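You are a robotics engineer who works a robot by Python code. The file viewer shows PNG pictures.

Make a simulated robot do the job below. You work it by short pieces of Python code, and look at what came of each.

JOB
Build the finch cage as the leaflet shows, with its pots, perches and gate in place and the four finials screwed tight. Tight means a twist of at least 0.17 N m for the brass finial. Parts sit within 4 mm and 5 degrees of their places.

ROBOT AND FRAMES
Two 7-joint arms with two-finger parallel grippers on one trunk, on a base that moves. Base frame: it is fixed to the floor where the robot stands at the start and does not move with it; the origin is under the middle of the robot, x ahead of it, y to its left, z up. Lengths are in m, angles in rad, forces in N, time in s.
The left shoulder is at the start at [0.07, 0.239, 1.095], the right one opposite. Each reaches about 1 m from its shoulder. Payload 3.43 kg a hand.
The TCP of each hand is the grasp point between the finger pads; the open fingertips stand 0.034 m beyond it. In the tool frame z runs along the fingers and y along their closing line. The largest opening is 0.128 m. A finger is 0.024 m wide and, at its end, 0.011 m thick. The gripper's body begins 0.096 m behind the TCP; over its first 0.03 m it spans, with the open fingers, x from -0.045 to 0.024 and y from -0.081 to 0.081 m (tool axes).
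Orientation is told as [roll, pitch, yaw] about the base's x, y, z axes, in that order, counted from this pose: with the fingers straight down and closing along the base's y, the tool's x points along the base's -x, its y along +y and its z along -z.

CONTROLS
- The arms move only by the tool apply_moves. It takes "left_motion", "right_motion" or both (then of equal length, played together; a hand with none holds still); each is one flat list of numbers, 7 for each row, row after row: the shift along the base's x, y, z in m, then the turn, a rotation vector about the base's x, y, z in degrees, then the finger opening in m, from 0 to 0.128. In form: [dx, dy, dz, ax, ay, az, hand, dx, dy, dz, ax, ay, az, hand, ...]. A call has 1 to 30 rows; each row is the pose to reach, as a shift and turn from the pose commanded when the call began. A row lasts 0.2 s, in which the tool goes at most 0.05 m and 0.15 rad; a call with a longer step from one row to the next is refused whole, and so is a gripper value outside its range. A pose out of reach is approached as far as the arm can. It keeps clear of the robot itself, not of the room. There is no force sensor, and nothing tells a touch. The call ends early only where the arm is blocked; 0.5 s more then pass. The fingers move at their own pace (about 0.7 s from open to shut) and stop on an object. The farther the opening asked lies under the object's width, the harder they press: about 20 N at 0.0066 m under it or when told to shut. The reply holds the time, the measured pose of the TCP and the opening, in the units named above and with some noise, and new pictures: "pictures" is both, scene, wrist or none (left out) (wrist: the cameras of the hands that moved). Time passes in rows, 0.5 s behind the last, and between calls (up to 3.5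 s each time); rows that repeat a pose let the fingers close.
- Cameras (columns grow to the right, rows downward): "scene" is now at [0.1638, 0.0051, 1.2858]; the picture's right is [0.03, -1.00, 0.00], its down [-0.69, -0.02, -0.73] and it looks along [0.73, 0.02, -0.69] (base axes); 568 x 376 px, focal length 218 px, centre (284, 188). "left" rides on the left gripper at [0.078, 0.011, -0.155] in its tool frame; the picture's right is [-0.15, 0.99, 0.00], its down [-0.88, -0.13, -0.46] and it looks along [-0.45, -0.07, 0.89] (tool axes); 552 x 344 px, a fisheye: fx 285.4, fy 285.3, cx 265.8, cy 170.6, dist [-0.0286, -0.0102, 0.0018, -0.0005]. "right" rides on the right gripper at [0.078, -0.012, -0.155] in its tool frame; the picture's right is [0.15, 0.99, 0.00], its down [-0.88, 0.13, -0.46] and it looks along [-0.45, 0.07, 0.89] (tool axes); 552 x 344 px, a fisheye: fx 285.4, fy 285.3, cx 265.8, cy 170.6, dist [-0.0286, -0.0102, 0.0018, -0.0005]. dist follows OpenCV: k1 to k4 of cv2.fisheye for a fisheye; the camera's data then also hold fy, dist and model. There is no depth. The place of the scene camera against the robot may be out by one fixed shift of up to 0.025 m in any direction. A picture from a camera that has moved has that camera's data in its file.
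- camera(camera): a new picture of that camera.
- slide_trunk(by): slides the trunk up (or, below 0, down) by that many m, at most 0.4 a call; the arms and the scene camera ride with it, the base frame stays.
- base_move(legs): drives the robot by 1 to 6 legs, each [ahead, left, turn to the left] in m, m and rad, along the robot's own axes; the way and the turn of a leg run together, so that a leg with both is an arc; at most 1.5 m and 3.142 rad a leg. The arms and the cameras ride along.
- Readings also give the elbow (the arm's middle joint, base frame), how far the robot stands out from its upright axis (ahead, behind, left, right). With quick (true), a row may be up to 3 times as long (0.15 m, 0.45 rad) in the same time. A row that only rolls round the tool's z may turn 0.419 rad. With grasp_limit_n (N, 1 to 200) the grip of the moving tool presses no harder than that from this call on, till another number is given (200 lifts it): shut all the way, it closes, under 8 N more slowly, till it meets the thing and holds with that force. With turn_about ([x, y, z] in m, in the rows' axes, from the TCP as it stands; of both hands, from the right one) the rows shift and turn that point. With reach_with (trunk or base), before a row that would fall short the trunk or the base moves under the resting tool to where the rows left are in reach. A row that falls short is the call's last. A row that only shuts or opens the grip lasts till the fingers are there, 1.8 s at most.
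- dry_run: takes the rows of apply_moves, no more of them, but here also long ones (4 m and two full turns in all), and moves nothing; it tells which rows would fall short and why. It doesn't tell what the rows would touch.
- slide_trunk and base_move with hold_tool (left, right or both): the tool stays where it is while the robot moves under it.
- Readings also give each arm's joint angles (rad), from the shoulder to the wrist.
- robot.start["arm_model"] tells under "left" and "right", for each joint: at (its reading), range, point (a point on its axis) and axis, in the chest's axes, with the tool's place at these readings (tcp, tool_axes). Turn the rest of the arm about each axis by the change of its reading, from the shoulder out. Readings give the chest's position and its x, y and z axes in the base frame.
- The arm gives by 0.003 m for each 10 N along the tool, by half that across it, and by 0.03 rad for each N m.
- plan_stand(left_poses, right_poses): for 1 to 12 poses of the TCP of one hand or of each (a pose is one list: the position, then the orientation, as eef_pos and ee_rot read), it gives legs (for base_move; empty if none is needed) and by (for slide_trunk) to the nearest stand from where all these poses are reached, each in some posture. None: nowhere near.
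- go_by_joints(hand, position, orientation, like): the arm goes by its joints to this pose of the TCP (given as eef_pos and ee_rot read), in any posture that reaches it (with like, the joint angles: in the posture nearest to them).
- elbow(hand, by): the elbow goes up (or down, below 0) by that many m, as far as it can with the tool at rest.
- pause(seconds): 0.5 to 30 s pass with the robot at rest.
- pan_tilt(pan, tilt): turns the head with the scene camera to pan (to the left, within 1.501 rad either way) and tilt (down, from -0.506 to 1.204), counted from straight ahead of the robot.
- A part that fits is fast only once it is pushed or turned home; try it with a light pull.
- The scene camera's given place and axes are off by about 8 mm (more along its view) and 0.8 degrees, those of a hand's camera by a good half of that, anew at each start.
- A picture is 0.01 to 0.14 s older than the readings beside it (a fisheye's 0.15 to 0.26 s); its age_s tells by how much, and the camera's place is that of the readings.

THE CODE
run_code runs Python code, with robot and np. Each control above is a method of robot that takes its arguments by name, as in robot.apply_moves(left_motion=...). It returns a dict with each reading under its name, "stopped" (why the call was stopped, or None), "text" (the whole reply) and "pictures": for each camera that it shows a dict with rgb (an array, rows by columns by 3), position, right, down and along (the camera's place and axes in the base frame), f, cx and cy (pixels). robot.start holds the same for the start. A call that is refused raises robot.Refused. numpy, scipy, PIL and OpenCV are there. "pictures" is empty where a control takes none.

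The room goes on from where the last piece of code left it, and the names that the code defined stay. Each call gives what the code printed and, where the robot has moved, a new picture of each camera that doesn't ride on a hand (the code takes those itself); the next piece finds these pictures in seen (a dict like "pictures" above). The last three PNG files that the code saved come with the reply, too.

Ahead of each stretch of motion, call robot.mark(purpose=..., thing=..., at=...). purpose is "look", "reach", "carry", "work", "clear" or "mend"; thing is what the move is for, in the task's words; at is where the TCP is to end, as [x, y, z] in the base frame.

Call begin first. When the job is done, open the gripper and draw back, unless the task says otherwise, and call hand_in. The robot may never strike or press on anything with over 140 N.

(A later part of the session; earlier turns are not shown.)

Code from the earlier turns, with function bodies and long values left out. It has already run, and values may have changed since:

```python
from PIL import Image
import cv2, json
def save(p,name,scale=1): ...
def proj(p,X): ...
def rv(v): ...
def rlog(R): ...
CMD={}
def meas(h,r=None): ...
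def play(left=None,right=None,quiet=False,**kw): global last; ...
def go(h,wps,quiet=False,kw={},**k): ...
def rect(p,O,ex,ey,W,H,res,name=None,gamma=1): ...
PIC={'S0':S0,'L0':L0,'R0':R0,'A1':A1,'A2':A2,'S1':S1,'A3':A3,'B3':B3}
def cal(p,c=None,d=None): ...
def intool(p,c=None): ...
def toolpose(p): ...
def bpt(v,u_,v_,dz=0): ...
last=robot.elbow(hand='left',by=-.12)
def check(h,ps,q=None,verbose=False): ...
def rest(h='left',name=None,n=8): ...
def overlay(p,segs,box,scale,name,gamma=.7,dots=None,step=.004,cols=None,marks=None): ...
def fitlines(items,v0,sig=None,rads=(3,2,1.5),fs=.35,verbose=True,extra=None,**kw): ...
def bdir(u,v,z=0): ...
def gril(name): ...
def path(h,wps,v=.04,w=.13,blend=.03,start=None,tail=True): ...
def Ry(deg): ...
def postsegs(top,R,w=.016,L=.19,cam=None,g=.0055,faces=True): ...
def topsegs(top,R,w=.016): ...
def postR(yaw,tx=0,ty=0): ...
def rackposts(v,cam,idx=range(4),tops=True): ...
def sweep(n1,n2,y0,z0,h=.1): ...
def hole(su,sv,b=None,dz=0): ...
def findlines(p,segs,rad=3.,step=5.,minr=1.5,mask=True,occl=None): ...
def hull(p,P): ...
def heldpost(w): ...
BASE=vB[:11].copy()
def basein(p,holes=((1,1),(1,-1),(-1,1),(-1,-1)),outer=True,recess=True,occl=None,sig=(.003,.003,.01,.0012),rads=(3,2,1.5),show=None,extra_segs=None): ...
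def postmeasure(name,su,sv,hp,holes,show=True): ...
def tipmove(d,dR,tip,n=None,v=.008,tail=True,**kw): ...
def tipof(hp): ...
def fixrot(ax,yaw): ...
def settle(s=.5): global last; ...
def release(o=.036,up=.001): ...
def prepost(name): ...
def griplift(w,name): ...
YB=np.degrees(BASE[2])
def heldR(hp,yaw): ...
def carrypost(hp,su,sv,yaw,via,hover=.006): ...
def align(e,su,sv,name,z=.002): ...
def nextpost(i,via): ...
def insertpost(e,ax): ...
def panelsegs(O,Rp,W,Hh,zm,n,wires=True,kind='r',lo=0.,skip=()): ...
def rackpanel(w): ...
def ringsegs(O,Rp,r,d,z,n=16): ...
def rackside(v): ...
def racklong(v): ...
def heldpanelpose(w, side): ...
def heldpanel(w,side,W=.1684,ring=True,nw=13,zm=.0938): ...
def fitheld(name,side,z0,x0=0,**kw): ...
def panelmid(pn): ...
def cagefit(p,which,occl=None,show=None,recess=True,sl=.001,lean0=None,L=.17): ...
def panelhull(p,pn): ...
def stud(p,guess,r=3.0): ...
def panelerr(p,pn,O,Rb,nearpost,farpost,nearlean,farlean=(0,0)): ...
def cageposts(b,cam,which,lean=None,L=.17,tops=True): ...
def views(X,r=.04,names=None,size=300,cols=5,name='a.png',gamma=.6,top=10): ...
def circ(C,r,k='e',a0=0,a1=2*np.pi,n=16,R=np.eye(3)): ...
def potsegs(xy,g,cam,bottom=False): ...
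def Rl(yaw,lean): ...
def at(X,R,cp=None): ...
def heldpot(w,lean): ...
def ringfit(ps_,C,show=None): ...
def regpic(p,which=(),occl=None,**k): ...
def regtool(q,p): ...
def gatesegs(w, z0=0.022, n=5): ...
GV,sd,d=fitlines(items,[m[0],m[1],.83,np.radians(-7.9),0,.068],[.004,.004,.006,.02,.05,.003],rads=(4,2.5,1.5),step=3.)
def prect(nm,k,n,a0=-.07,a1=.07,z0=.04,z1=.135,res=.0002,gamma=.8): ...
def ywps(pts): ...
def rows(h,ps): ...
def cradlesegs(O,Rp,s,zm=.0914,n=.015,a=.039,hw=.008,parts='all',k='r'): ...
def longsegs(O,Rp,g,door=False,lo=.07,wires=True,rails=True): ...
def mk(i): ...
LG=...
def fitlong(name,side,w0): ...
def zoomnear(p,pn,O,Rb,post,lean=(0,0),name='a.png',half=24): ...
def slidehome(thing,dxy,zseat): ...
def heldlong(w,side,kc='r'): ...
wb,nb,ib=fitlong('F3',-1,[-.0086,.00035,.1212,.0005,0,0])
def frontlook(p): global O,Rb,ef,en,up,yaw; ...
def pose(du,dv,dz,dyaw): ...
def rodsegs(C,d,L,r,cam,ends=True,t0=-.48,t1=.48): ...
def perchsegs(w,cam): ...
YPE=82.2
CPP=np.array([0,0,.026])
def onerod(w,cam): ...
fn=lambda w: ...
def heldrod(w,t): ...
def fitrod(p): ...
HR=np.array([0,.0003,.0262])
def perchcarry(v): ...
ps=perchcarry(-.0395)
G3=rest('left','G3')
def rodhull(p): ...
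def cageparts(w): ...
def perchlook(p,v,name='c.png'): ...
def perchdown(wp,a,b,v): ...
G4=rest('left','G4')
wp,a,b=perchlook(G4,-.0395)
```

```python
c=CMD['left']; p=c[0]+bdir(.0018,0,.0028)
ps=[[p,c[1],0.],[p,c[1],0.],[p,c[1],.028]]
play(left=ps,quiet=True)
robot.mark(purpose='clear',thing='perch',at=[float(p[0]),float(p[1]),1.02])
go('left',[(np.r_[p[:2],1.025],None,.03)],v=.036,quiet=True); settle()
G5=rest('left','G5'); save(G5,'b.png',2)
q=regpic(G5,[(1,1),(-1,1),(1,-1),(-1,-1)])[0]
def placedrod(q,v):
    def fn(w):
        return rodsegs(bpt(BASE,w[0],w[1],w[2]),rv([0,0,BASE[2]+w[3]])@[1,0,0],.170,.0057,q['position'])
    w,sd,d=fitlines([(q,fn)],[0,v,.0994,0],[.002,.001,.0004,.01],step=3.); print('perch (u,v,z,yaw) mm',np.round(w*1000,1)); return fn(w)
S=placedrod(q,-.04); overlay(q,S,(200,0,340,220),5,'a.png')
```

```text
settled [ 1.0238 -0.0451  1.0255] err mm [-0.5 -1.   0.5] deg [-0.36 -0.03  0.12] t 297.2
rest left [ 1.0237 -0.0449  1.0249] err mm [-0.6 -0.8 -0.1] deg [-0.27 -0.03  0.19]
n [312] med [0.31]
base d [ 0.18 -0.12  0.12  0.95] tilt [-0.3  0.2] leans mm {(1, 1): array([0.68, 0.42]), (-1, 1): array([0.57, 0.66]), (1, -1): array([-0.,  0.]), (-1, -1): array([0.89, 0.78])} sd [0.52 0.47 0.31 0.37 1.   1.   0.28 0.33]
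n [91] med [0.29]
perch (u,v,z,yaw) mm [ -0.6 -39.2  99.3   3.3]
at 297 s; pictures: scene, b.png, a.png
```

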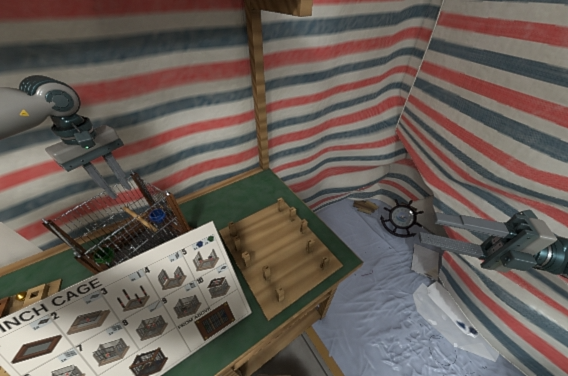

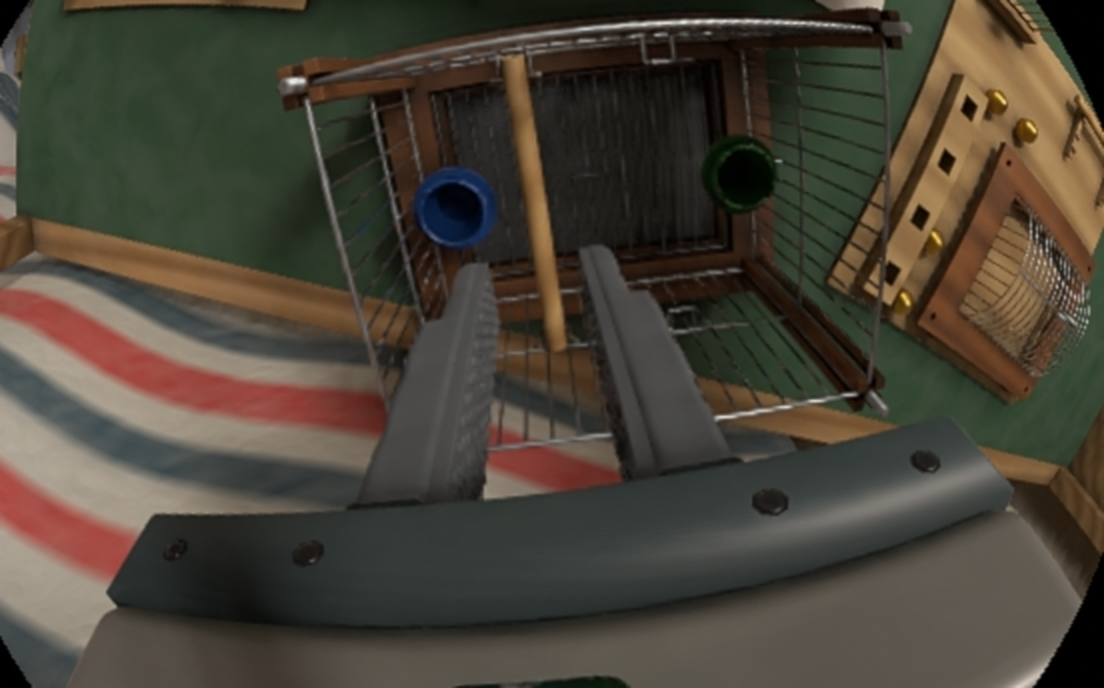

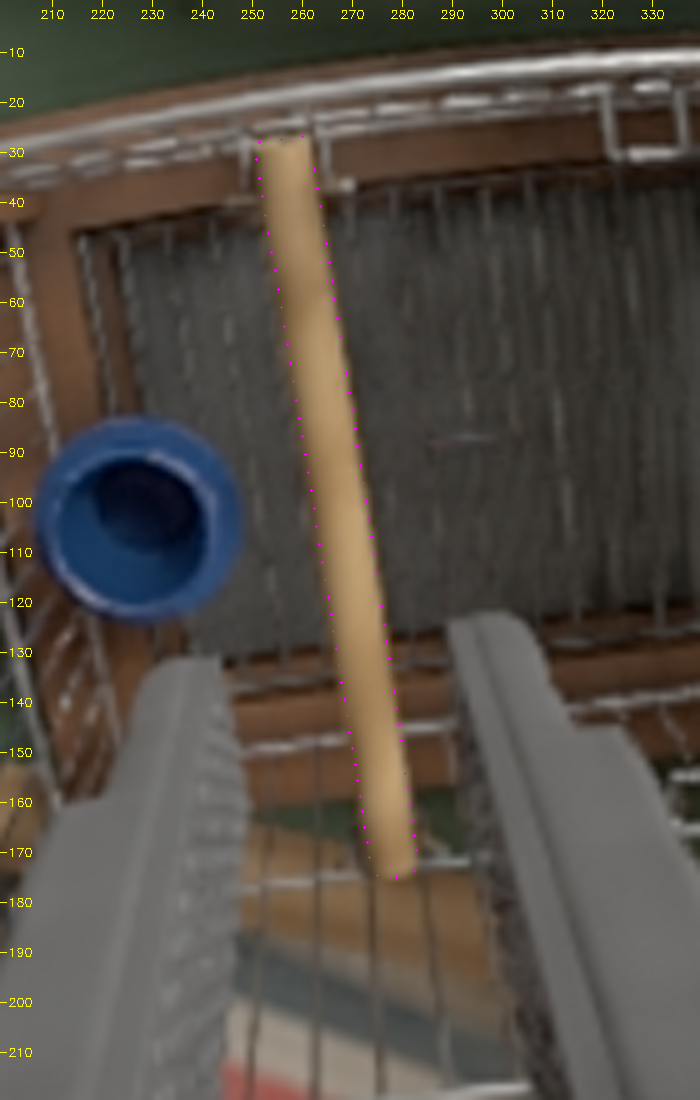

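```python
Pp=np.array([.7262,.5655,.767]); Rg=Ry(YPE)
robot.mark(purpose='reach',thing='perch',at=[float(x) for x in at(Pp,Rg,CPP)])
psA=path('left',[((.93,.17,1.025),Ry(42),.03),(at(Pp+[.04,-.08,.13],Rg,CPP),Ry(78),.032),(at(Pp+[0,-.002,.03],Rg,CPP),Rg,.032)],v=.042,w=.14,blend=.035)
check('left',psA); play(left=psA,quiet=True); settle()
G6=rest('left','G6'); q=cal(G6)
fn=lambda w:onerod(w,q['position'])
w,sd,d=fitlines([(q,fn)],[*Pp,np.radians(YPE),.006],[.002,.002,.0005,.01,.0003],step=4.); print(np.round(w,4))
overlay(q,fn(w),(190,0,350,250),4,'a.png',dots=d[0])
P,R=toolpose(G6); print('rod in tool',np.round(R.T@(w[:3]-P)*1000,1))
```

```text
check left: rows 21 shelf gap elbow 0.103 fore 0.103 leaflet gap 0.173 elbow z 1.174..1.247 miss 0.0000 joint margin [1.23 0.18 0.55 0.48 1.17 0.37 1.13] end q [ 1.74  2.38 -2.02  1.55 -1.69  1.24 -1.87] elbow [0.415 0.48  1.174]
settled [0.7264 0.5643 0.8248] err mm [0.2 0.8 1.8] deg [-0.04  0.12 -0.27] t 302.3
rest left [0.7253 0.5622 0.8251] err mm [-0.9 -1.3  2.1] deg [-0.15 -0.01 -0.18]
n [90] med [0.25]
[0.7265 0.5646 0.7669 1.435  0.0055]
rod in tool [-2.7 -0.8 58.2]
at 302 s; pictures: scene, a.png
```

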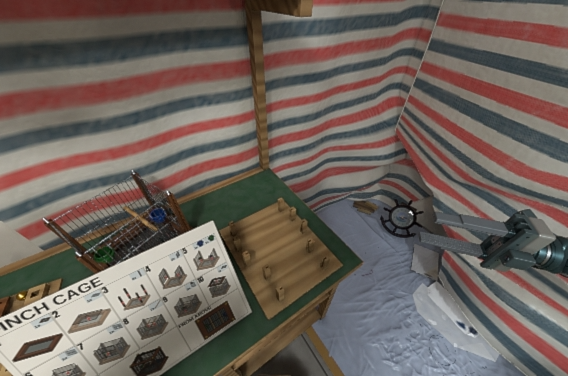

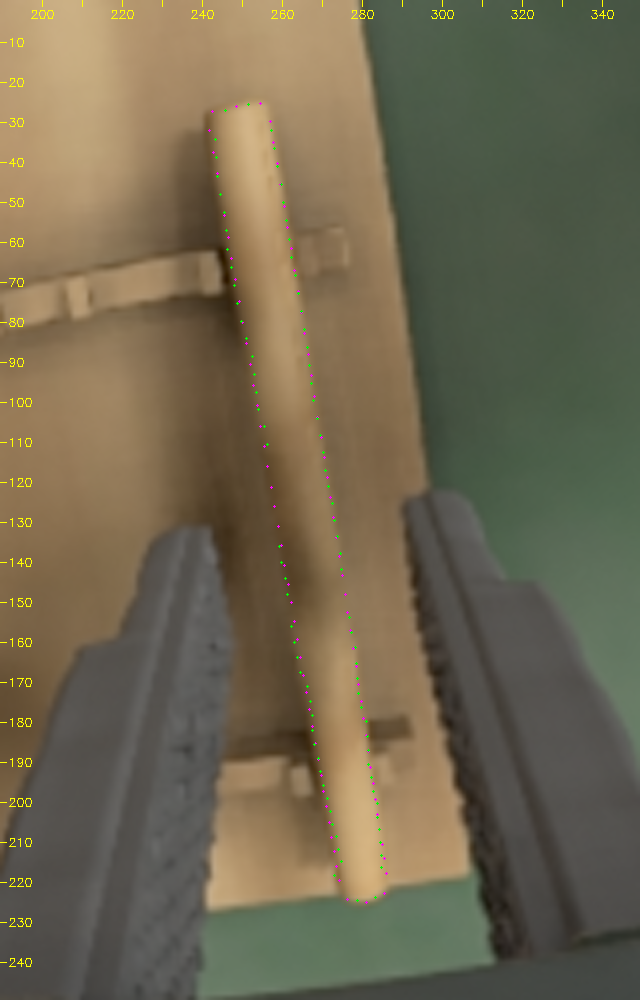

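```python
c=CMD['left']; G=c[0]+c[1]@[-.0022,-.0012,.0582-.0266]
ps=path('left',[(G,Rg,.026)],v=.018)+[[G,Rg,0.]]*3
play(left=ps,quiet=True); print('open',last['left_opening'])
G7=rest('left','G7'); wr=fitrod(G7)
assert .009<last['left_opening']<.013 and abs(wr[0])<.003
HR=np.array([wr[0],.0003,.0264])
ps=perchcarry(.039)
play(left=ps,quiet=True); settle()
G8=rest('left','G8'); wr=fitrod(G8); save(G8,'b.png',2)
wp,a,b=perchlook(G8,.0395)
```

```text
open 0.0107
rest left [0.7265 0.5666 0.7923] err mm [-1.2  1.1  0.9] deg [-0.32 -0.35 -0.22]
n [59] med [0.28]
rod in hand [-0.46  0.37 26.11 -0.84  1.89  5.52] [0.16 0.16 0.99 4.99 2.56 0.06]
check left: rows 21 shelf gap elbow 0.122 fore 0.106 leaflet gap 0.174 elbow z 1.174..1.242 miss 0.0000 joint margin [1.23 0.19 0.52 0.59 1.18 0.35 1.14] end q [ 1.55  1.32 -1.54  1.8  -1.57  1.59 -1.63] elbow [0.806 0.312 1.237]
settled [0.9923 0.0283 1.0036] err mm [ 0.4  0.1 -0.8] deg [-0.1  -0.05  0.18] t 310.6
rest left [0.9926 0.0258 1.0048] err mm [ 0.8 -2.3  0.4] deg [-0.25 -0.01  0.22]
n [56] med [0.14]
rod in hand [-0.07  0.93 26.25 -0.49  0.05  5.33] [0.15 0.14 0.99 4.99 2.35 0.05]
n [393] med [0.32]
base d [-0.41 -1.22  0.25  1.05] tilt [-0.6  0.5] leans mm {(1, 1): array([0.66, 0.52]), (-1, 1): array([1.41, 1.29]), (1, -1): array([-0.56,  0.64]), (-1, -1): array([ 0.74, -0.05])} sd [0.4  0.29 0.3  0.29 0.48 0.48 0.28 0.35]
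n [196] med [0.16]
panels [ 0.1 -0.3  7.4 -0.8 -0.5  2.5]
perch ends (u,v,z) mm [-84.1  37.5 204.1] [ 85.9  37.4 204. ]
at 311 s; pictures: scene, a.png, b.png, c.png
```

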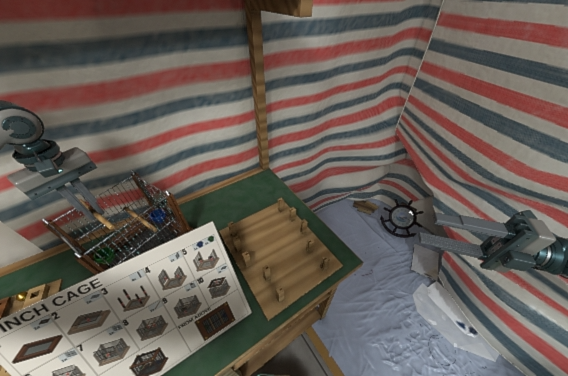

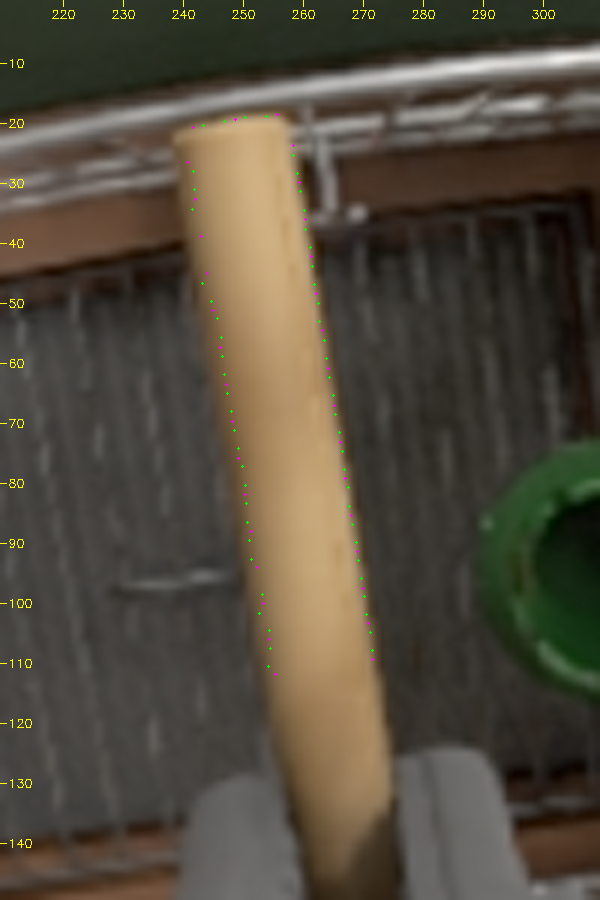

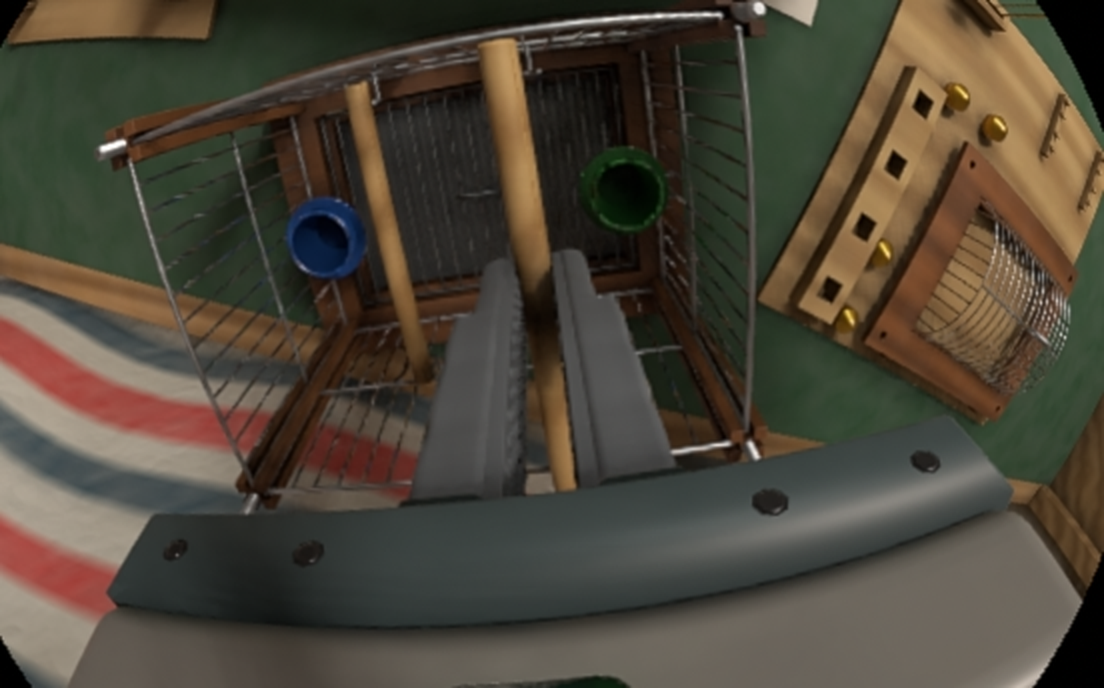

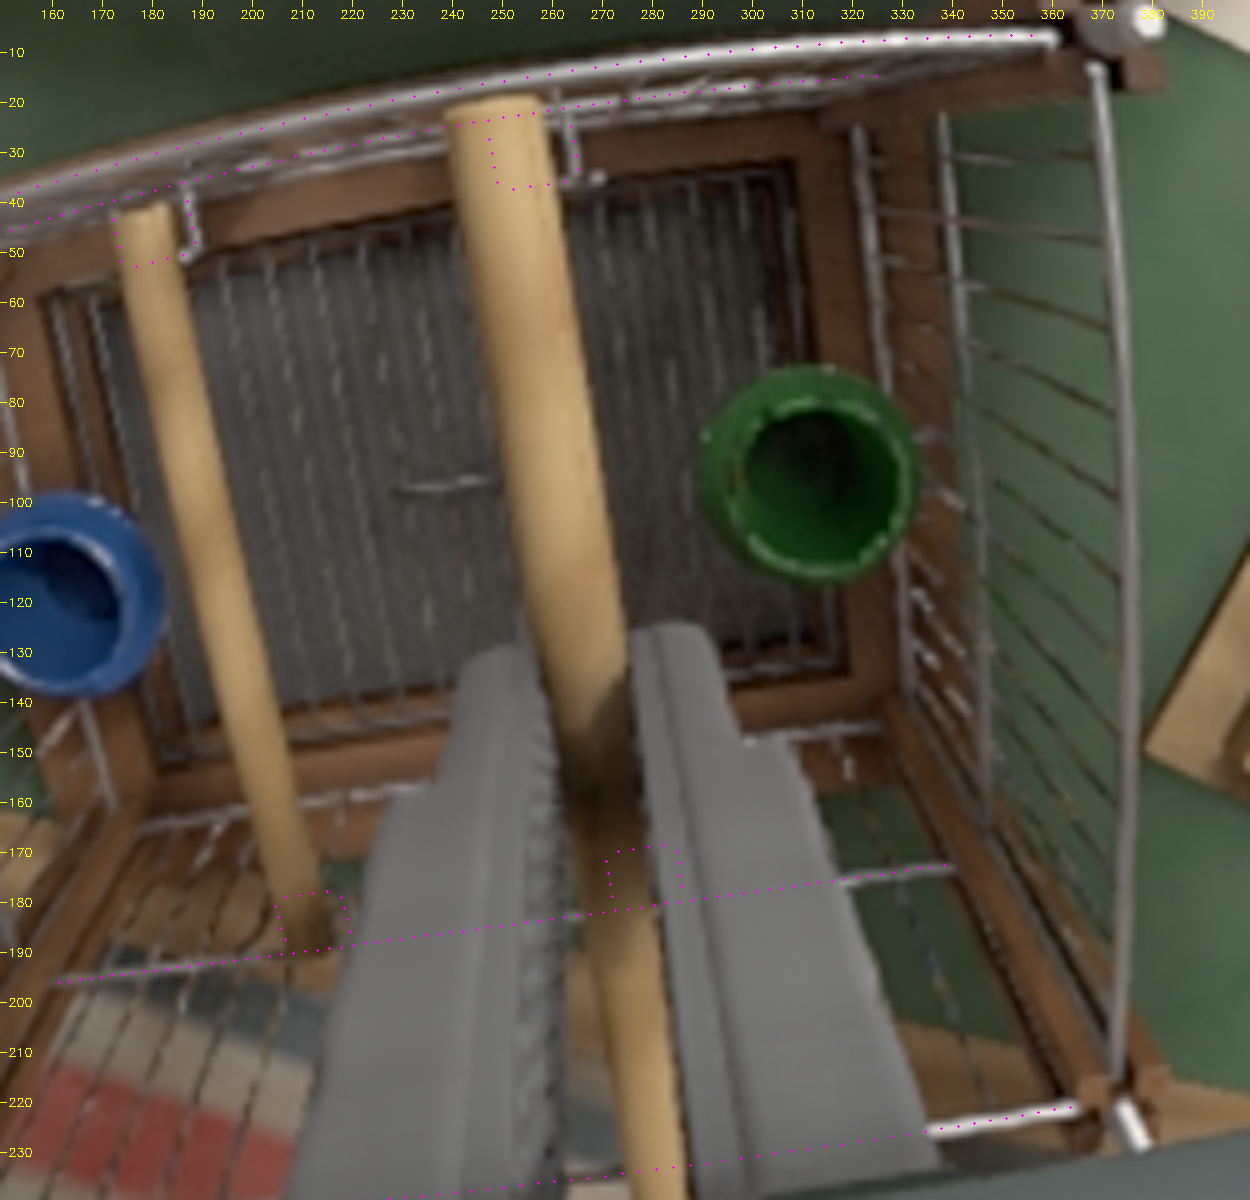

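```python
c=CMD['left']; m=(a+b)/2; d=bdir(.0003,.039-m[1]); dz=.0994-m[2]
go('left',[(c[0]+d+[0,0,-.005],None),(c[0]+d+[0,0,dz+.025],None),(c[0]+d+[0,0,dz+.012],None),(c[0]+d+[0,0,dz-.0003],None)],v=.02,blend=.004,quiet=True); settle()
G9=rest('left','G9'); wr=fitrod(G9); save(G9,'b.png',2)
wp,a,b=perchlook(G9,.0395)
```

```text
settled [0.9916 0.0304 0.901 ] err mm [0.1 0.7 1.5] deg [-0.1  -0.05  0.06] t 313.2
rest left [0.9913 0.0295 0.9004] err mm [-0.2 -0.3  0.9] deg [-0.22 -0.16  0.11]
n [50] med [0.18]
rod in hand [-0.08  0.69 26.06  0.29 -3.69  5.81] [0.17 0.14 0.99 4.99 2.3  0.06]
n [401] med [0.28]
base d [-0.05 -0.84  0.08  1.14] tilt [0.5 0.2] leans mm {(1, 1): array([-0.65,  1.49]), (-1, 1): array([0.07, 0.9 ]), (1, -1): array([-0.74, -0.64]), (-1, -1): array([ 1.23, -0.72])} sd [0.91 0.55 0.24 0.27 0.74 0.79 0.28 0.95]
n [164] med [0.14]
panels [-0.1  0.5  3.8 -0.1  0.1 -0.5]
perch ends (u,v,z) mm [-84.5  40.9  99.3] [85.5 41.  99.5]
at 313 s; pictures: scene, a.png, b.png, c.png
```

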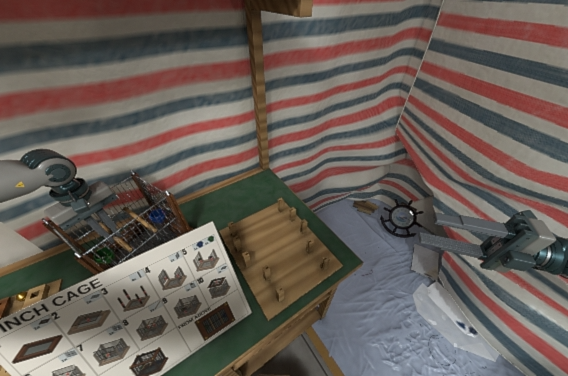

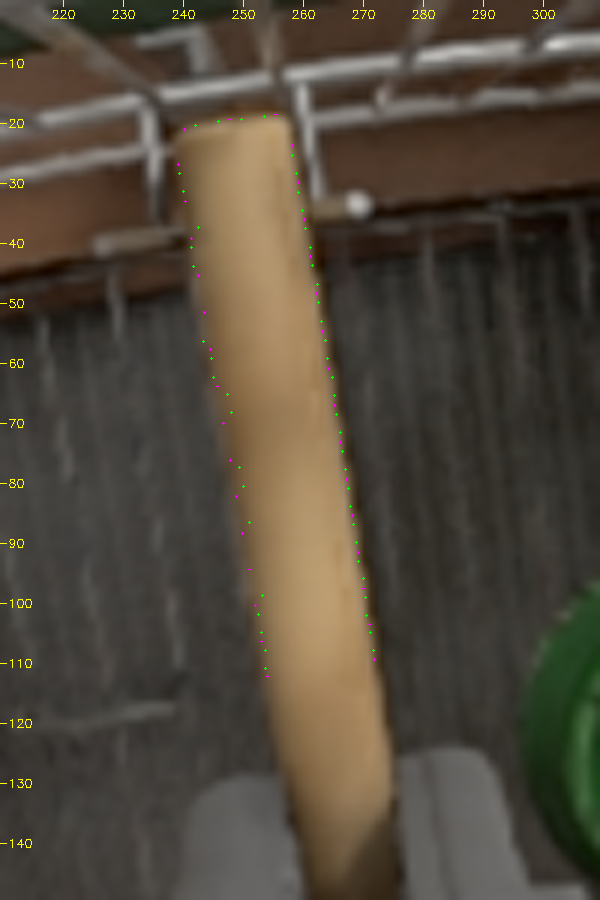

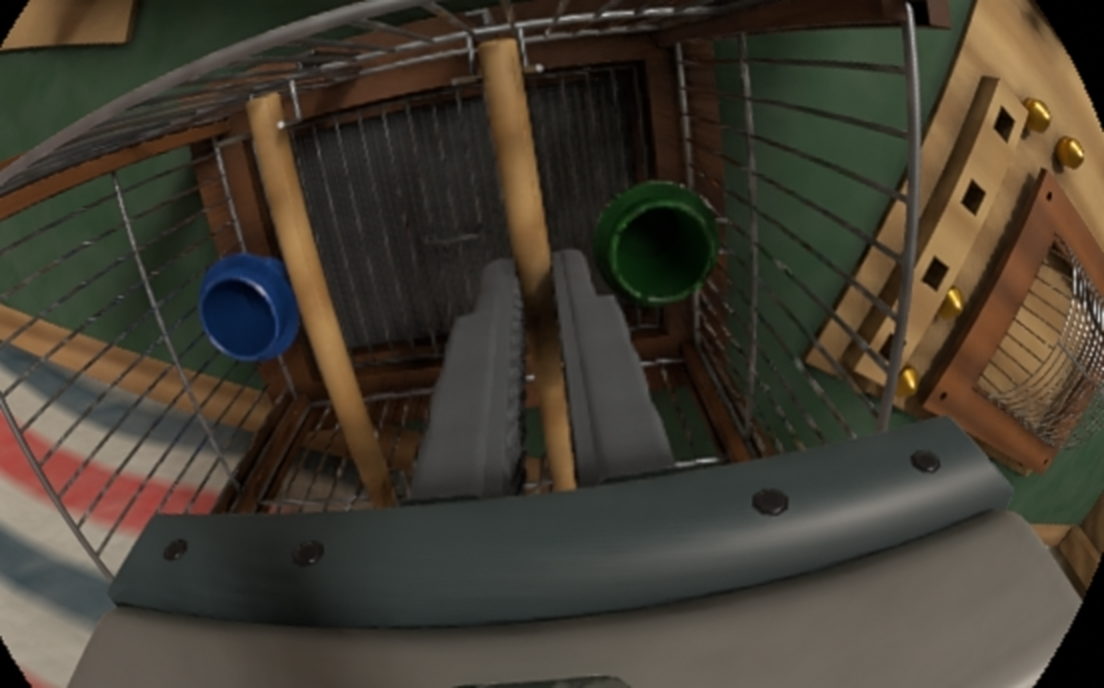

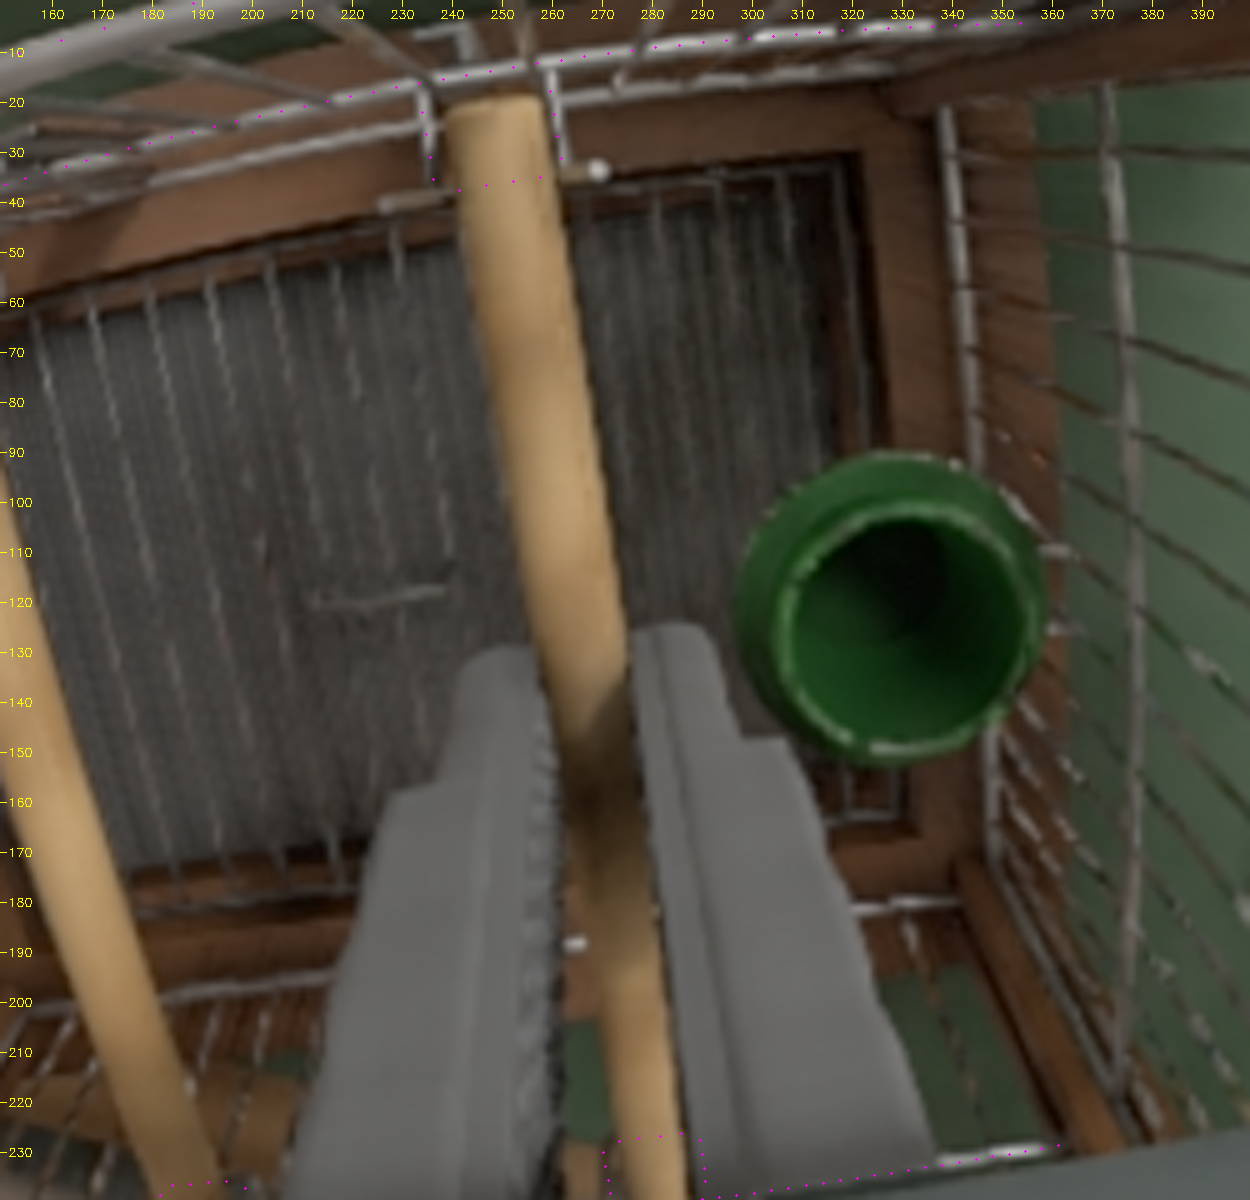

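```python
c=CMD['left']; p=c[0]+bdir(-.0002,-.0007,.001)
robot.mark(purpose='clear',thing='perch',at=[float(p[0]),float(p[1]),1.025])
ps=[[p,c[1],0.],[p,c[1],.028]]+path('left',[(np.r_[p[:2],1.025],None,.03)],start=[p,c[1],.028],v=.036)
play(left=ps,quiet=True); settle()
G10=rest('left','G10'); save(G10,'b.png',2)
q=regpic(G10,[(1,1),(-1,1),(1,-1),(-1,-1)])[0]
S=placedrod(q,.04)+placedrod(q,-.04); overlay(q,S,(160,0,340,220),5,'a.png')
```

```text
settled [0.9921 0.0288 1.0257] err mm [ 0.5 -0.2  0.7] deg [0.01 0.26 0.06] t 316.0
rest left [0.9923 0.0291 1.025 ] err mm [ 0.7  0.1 -0. ] deg [-0.    0.32  0.11]
n [309] med [0.34]
base d [-0.55  0.31 -0.03 -0.34] tilt [0.2 0.8] leans mm {(1, 1): array([-0.18, -0.58]), (-1, 1): array([0.61, 0.25]), (1, -1): array([ 1.17, -0.26]), (-1, -1): array([ 0.97, -0.04])} sd [0.46 0.39 0.34 0.35 0.52 0.52 0.3  0.4 ]
n [94] med [0.17]
perch (u,v,z,yaw) mm [ 0.8 41.1 99.3  4.5]
n [74] med [0.2]
perch (u,v,z,yaw) mm [ -0.4 -38.2  99.2   4.6]
at 316 s; pictures: scene, b.png, a.png
```

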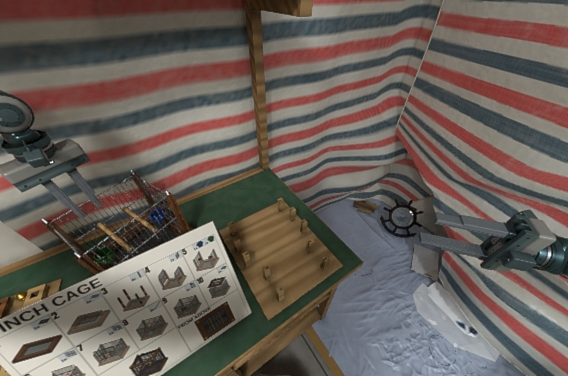

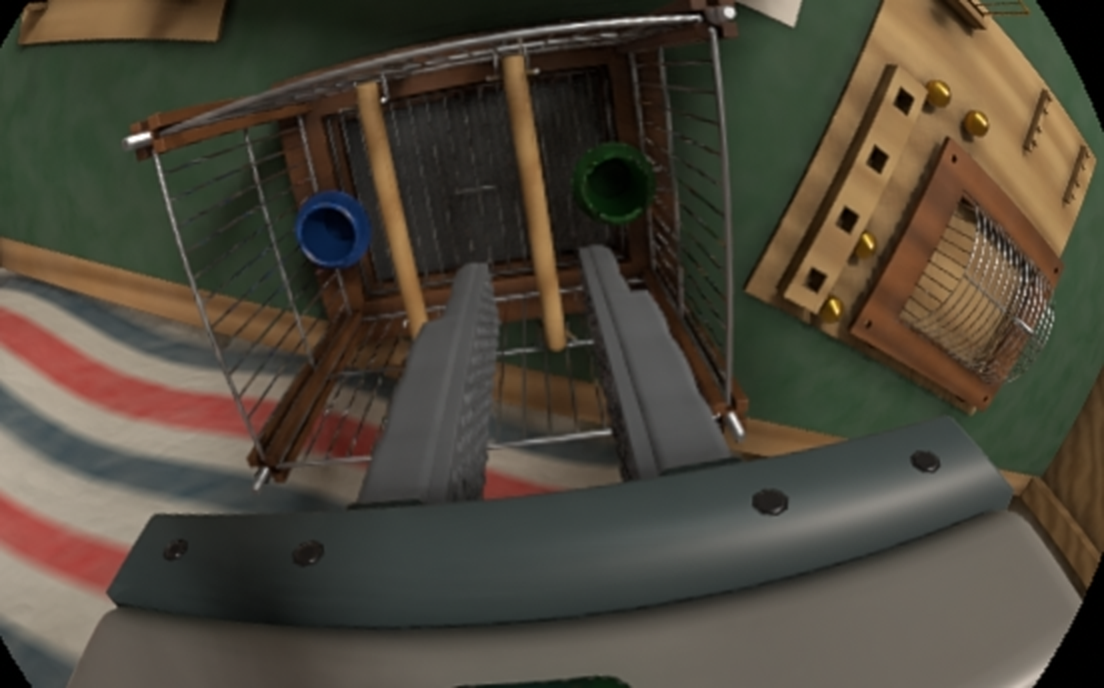

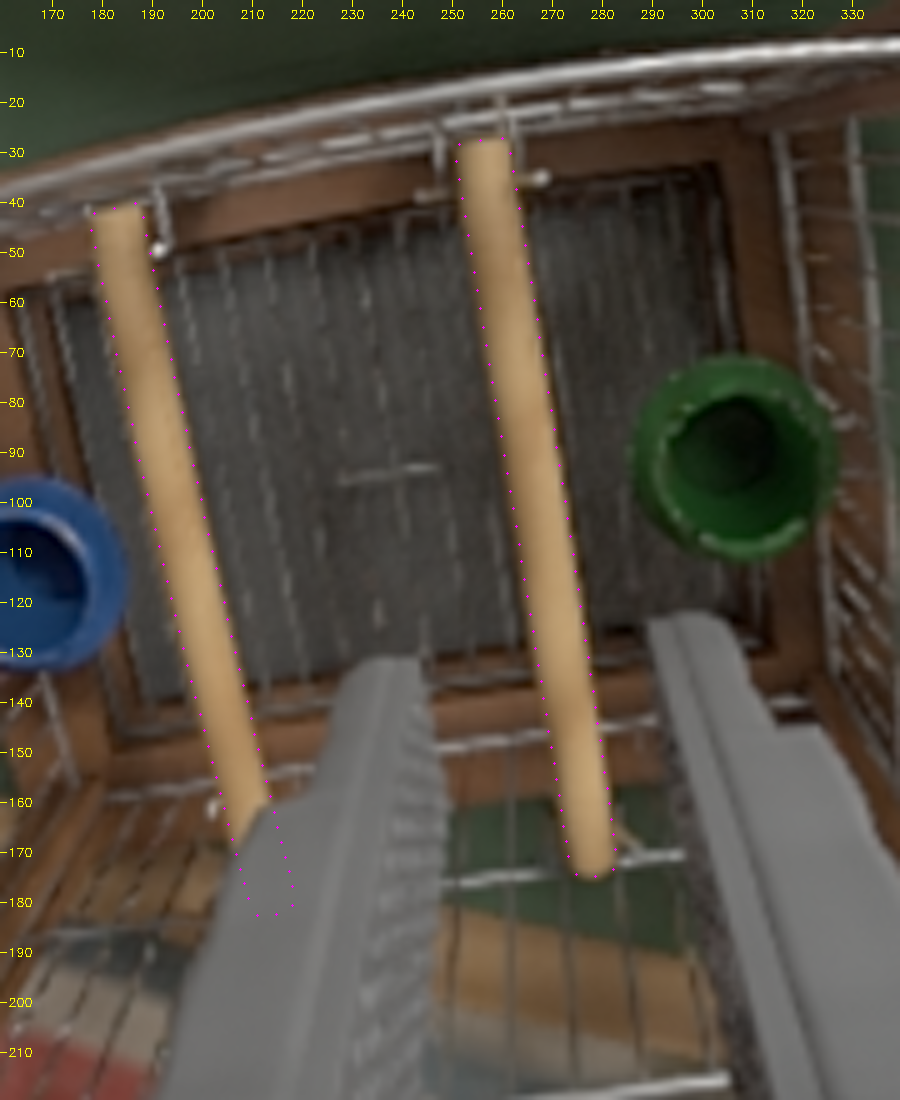

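```python
def boxsegs(C,R,h,cam,k='e',trim=.001):
    """visible edges of a box"""
    l=R.T@(cam-C); S=[]
    for ax in range(3):
        a,b=[i for i in range(3) if i!=ax]
        for sa in (-1,1):
            for sb in (-1,1):
                if l[a]*sa>h[a] or l[b]*sb>h[b]:
                    P=np.zeros(3); P[a]=sa*h[a]; P[b]=sb*h[b]; e=np.zeros(3); e[ax]=h[ax]-trim
                    S.append((C+R@(P-e),C+R@(P+e),k))
    return S
def gateR(w): return rv([0,0,w[3]])@rv([0,w[4],0])
def knob(w,k,cam,cam0):
    R=gateR(w); C=np.array(w[:3])+R@[-k[0]-k[2],0,-k[1]-k[4]]; h=np.array(k[2:5])
    R0=gateR(GV); C0=GV[:3]+R0@[-.007,0,-.011]
    return boxsegs(C,R,h,C+R@(R0.T@(cam0-C0))*3)
NM=['Y1','Y2','Y6','Y7','Q10','Q6','Q11','L0','Q1','A2']
def mk(i,c):
    def fn(w):
        g=np.r_[w[:3]+w[11+3*i:14+3*i],w[3:6]]; return gatesegs(g)+knob(g,w[6:11],c,c)
    return fn
items=[(cal(PIC[n]),mk(i,cal(PIC[n])['position'])) for i,n in enumerate(NM)]
v0=np.r_[GV,.0005,.003,.006,.012,.008,np.zeros(3*len(NM))]
GK,sd,d=fitlines(items,v0,np.r_[.001,.001,.001,.01,.01,.001,.001,.002,.002,.002,.002,[.001]*(3*len(NM))],rads=(3,2,1.3),step=3.)
print(np.round(GK[:11]*1000,1),np.round(sd[:11]*1000,2))
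ims=[]
for (q_,fn),dd in zip(items,d):
    u,v=proj(q_,GV[:3]-[0.006,0,.012]).astype(int); h=30; u=min(max(u,h),552-h); v=max(v,h)
    ims.append(overlay(q_,fn(GK),(u-h,v-h,u+h,v+h),5,None,step=.002))
Image.fromarray(np.vstack([np.hstack(ims[i:i+5]) for i in (0,5)])).save('a.png')
# guides, seen while the front panel was in the hand
ims=[]
for nm in ('F2','F3','F8'):
    t=intool(PIC[nm]); Oh,Rp=heldpanelpose(wb,-1)
    im=rect(t,Oh+[.02,-.004,-.0655],[1,0,0],[0,1,0],.025,.02,.00005,None,.7).copy()
    for k in range(0,25,5): cv2.putText(im,str(20+k),(k*20,12),0,.45,(255,255,0),1); cv2.line(im,(k*20,0),(k*20,400),(255,255,0),1)
    for k in range(0,20,2): cv2.putText(im,str(k-4),(2,k*20+5),0,.45,(0,255,255),1); cv2.line(im,(20,k*20),(30,k*20),(0,255,255),1)
    ims.append(im)
Image.fromarray(np.hstack(ims)).save('b.png')
```

```text
n [143, 136, 69, 64, 79, 79, 62, 50, 79, 64] med [0.13, 0.1, 0.08, 0.16, 0.14, 0.15, 0.2, 0.24, 0.11, 0.33]
[ 686.2  339.3  836.3 -136.3  -67.5   65.3   -0.4    1.2    5.7   11.7    8.1] [0.36 0.32 0.47 1.97 2.47 0.16 0.09 0.13 0.05 0.07 0.07]
at 316 s; pictures: a.png, b.png
```

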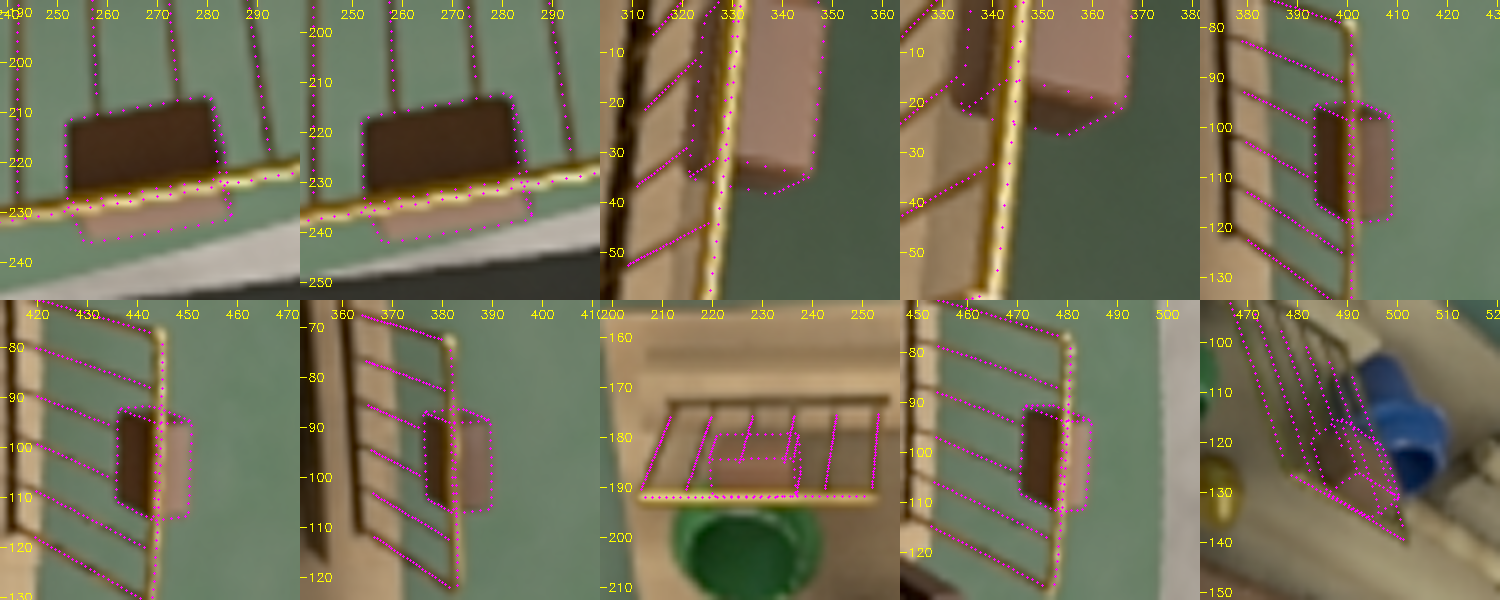

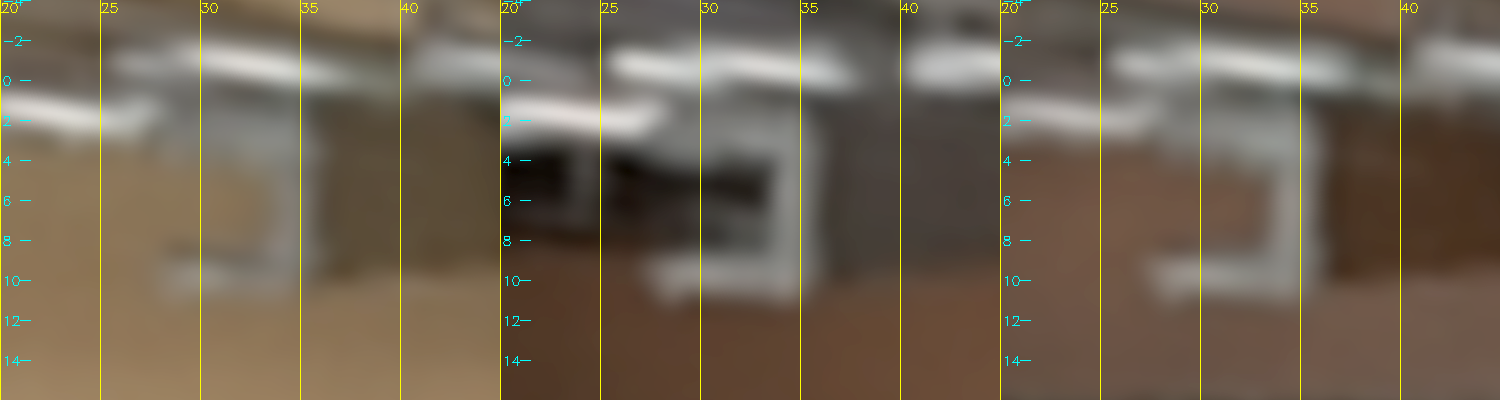

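```python
GV=GK[:6].copy()
GT=np.array([-.0155,0,.0131])     # gate's top rail middle in the tool frame
Rg=Rl(np.degrees(GV[3]),3.87+5); Gg=GV[:3]-Rg@GT
Hg=Gg+Rg@[.003,0,-.036]
psA=path('left',[((.87,.24,1.025),Rl(8,3),.036),(Hg+[.03,-.005,.07],Rl(-6,8),.038),(Hg,Rg,.038)],v=.042,w=.14,blend=.035)
o=check('left',psA+[[Gg,Rg,.03]])
print(robot.dry_run(left_motion=rows('left',psA+[[Gg,Rg,.03]]))['text'])
Rc=Rl(YB,5); top=bpt(BASE,-.0964,0,.0894); Gc=top-Rc@GT; print(Gg,Gc)
psB=path('left',[(Gg+[-.003,0,.06],Rg),((.80,.31,1.03),Rl(8,6)),((.885,.16,1.07),Rl(18,5)),(Gc+bdir(-.025,.03,.19),Rc),(Gc+bdir(-.012,0,.10),Rc),(Gc,Rc)],start=[Gg,Rg,0],v=.04,blend=.025)
o2=check('left',psB,q=o[-1][0])
for p_,R_,_ in psB: print(np.round(p_,3),'gate bottom',np.round(p_+R_@(GT+.088*np.array([.087,0,.996])),3),'cam',np.round(p_+R_@[.078,.011,-.155],3))
```

```text
check left: rows 17 shelf gap elbow 0.122 fore 0.107 leaflet gap 0.171 elbow z 1.214..1.259 miss 0.0000 joint margin [1.34 0.01 0.44 0.11 0.82 0.38 0.26] end q [ 1.54  2.51 -2.12  2.34 -2.04  1.01 -2.72] elbow [0.353 0.472 1.231]
every row is in reach
[0.669  0.3417 0.8468] [ 0.9044 -0.0525  0.8745]
check left: rows 24 shelf gap elbow 0.137 fore 0.069 leaflet gap 0.086 elbow z 1.148..1.301 miss 0.0000 joint margin [1.46 0.03 0.51 0.11 0.87 0.16 0.26] end q [ 1.02  1.18 -1.26  2.06 -1.92  1.52 -1.24] elbow [0.823 0.269 1.148]
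[0.668 0.342 0.868] gate bottom [0.691 0.338 0.769] cam [0.569 0.366 1.009]
[0.671 0.341 0.904] gate bottom [0.694 0.337 0.805] cam [0.573 0.365 1.045]
[0.693 0.335 0.932] gate bottom [0.715 0.333 0.833] cam [0.595 0.354 1.074]
[0.721 0.329 0.957] gate bottom [0.742 0.328 0.858] cam [0.623 0.342 1.1  ]
[0.748 0.322 0.983] gate bottom [0.769 0.323 0.884] cam [0.652 0.33  1.127]
[0.776 0.316 1.008] gate bottom [0.795 0.317 0.909] cam [0.68  0.318 1.153]
[0.801 0.302 1.029] gate bottom [0.82  0.305 0.93 ] cam [0.707 0.3   1.175]
[0.821 0.273 1.04 ] gate bottom [0.838 0.276 0.94 ] cam [0.727 0.267 1.186]
[0.839 0.241 1.048] gate bottom [0.856 0.245 0.949] cam [0.746 0.231 1.195]
[0.858 0.208 1.057] gate bottom [0.874 0.213 0.957] cam [0.766 0.196 1.204]
[0.876 0.176 1.066] gate bottom [0.892 0.181 0.966] cam [0.785 0.16  1.213]
[0.883 0.141 1.069] gate bottom [0.899 0.146 0.97 ] cam [0.793 0.122 1.217]
[0.88  0.103 1.068] gate bottom [0.896 0.108 0.969] cam [0.791 0.082 1.216]
[0.877 0.065 1.067] gate bottom [0.893 0.071 0.968] cam [0.788 0.043 1.215]
[0.874 0.027 1.066] gate bottom [0.89  0.033 0.967] cam [0.786 0.003 1.214]
[ 0.871 -0.011  1.065] gate bottom [ 0.887 -0.005  0.965] cam [ 0.783 -0.037  1.213]
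[ 0.874 -0.037  1.049] gate bottom [ 0.889 -0.03   0.95 ] cam [ 0.786 -0.064  1.197]
[ 0.883 -0.047  1.015] gate bottom [ 0.898 -0.041  0.915] cam [ 0.795 -0.074  1.163]
[ 0.891 -0.055  0.979] gate bottom [ 0.907 -0.048  0.879] cam [ 0.804 -0.081  1.127]
[ 0.897 -0.056  0.942] gate bottom [ 0.912 -0.049  0.842] cam [ 0.809 -0.082  1.089]
[ 0.901 -0.054  0.904] gate bottom [ 0.916 -0.047  0.804] cam [ 0.813 -0.081  1.051]
[ 0.903 -0.053  0.883] gate bottom [ 0.919 -0.046  0.783] cam [ 0.816 -0.08   1.03 ]
[ 0.904 -0.053  0.875] gate bottom [ 0.92  -0.046  0.776] cam [ 0.816 -0.079  1.023]
[ 0.904 -0.053  0.874] gate bottom [ 0.92  -0.046  0.775] cam [ 0.816 -0.079  1.022]
at 316 s; pictures: scene
```

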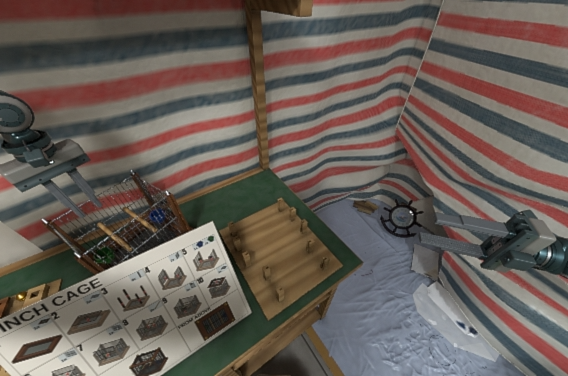

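```python
robot.mark(purpose='reach',thing='gate',at=[float(x) for x in Gg])
play(left=psA); settle()
H1=rest('left','H1'); t=intool(H1); save(H1,'b.png',2)
# gate in the tool frame: w = top rail middle (3), small rotation (3)
RG0=np.array([[-1.,0,0],[0,1,0],[0,0,-1]])
def gatepose(w): return np.array(w[:3]),rv(w[3:6])@RG0
def gatetool(w,cam,Hh=.088,depth=.055,bottom=False,kn=True,sides='r'):
    T,R=gatepose(w); W=GV[5]; f=lambda a,d,n=0:T+R@[n,a,-d]; k=GK[6:11]
    S=[(f(-W/2+.002,0),f(-.013,0),'r'),(f(.013,0),f(W/2-.002,0),'r')]
    for i,a in enumerate(np.linspace(-W/2,W/2,6)): S.append((f(a,.026 if 1<i<4 else .004),f(a,depth),sides))
    if bottom: S.append((f(-W/2+.002,Hh),f(W/2-.002,Hh),'r'))
    if kn: S+=boxsegs(f(0,k[1]+k[4],-k[0]-k[2]),R,k[2:5],cam)
    return S
P,R=toolpose(H1); w0=np.r_[R.T@(GV[:3]-P),rlog(R.T@gateR(GV)@RG0.T)]; print(np.round(w0*1000,1))
wg,sd,d=fitlines([(t,lambda w:gatetool(w,t['position']))],w0,[.002,.002,.0015,.005,.005,.01],step=3.,rads=(3,2,1.3)); print(np.round(wg*1000,1),np.round(sd*1000,2))
overlay(t,gatetool(wg,t['position']),(200,70,340,190),8,'a.png',step=.002)
```

```text
left pos [0.6623 0.3429 0.8836] rpy [-0.006 -0.148 -0.132] open 0.038 | err mm [1.7 0.1 1.7] deg [-0.3  0.4  0.2]
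   q [1.4, 2.513, -2.019, 2.377, -1.951, 0.956, -2.709] elbow [0.3576, 0.4709, 1.2788]
right pos [ 0.4295 -0.6176  1.0481] rpy [-1.571 -0.001  2.267] open 0.0593 | err mm [-0.5  2.4 -1.9] deg [ 0.1  0.  -0.1]
   q [0.407, 1.545, -0.941, 1.983, 0.14, 0.925, -0.606] elbow [-0.0398, -0.6948, 1.2079]
t 320.3 chest [0.2669, -0.0972, 1.237] base [0.2664, -0.0969, -0.623] stopped None
settled [0.6624 0.3427 0.8836] err mm [ 1.8 -0.1  1.7] deg [-0.28  0.43  0.19] t 320.8
rest left [0.6615 0.3421 0.882 ] err mm [ 0.9 -0.8  0.1] deg [-0.27  0.39  0.31]
[-17.8   0.8  48.9  -5.   81.4   6. ]
n [50] med [0.25]
[-17.9   1.7  48.8  -5.   82.5  -0.4] [0.43 0.14 1.03 3.44 4.84 7.15]
at 321 s; pictures: scene, b.png, a.png
```

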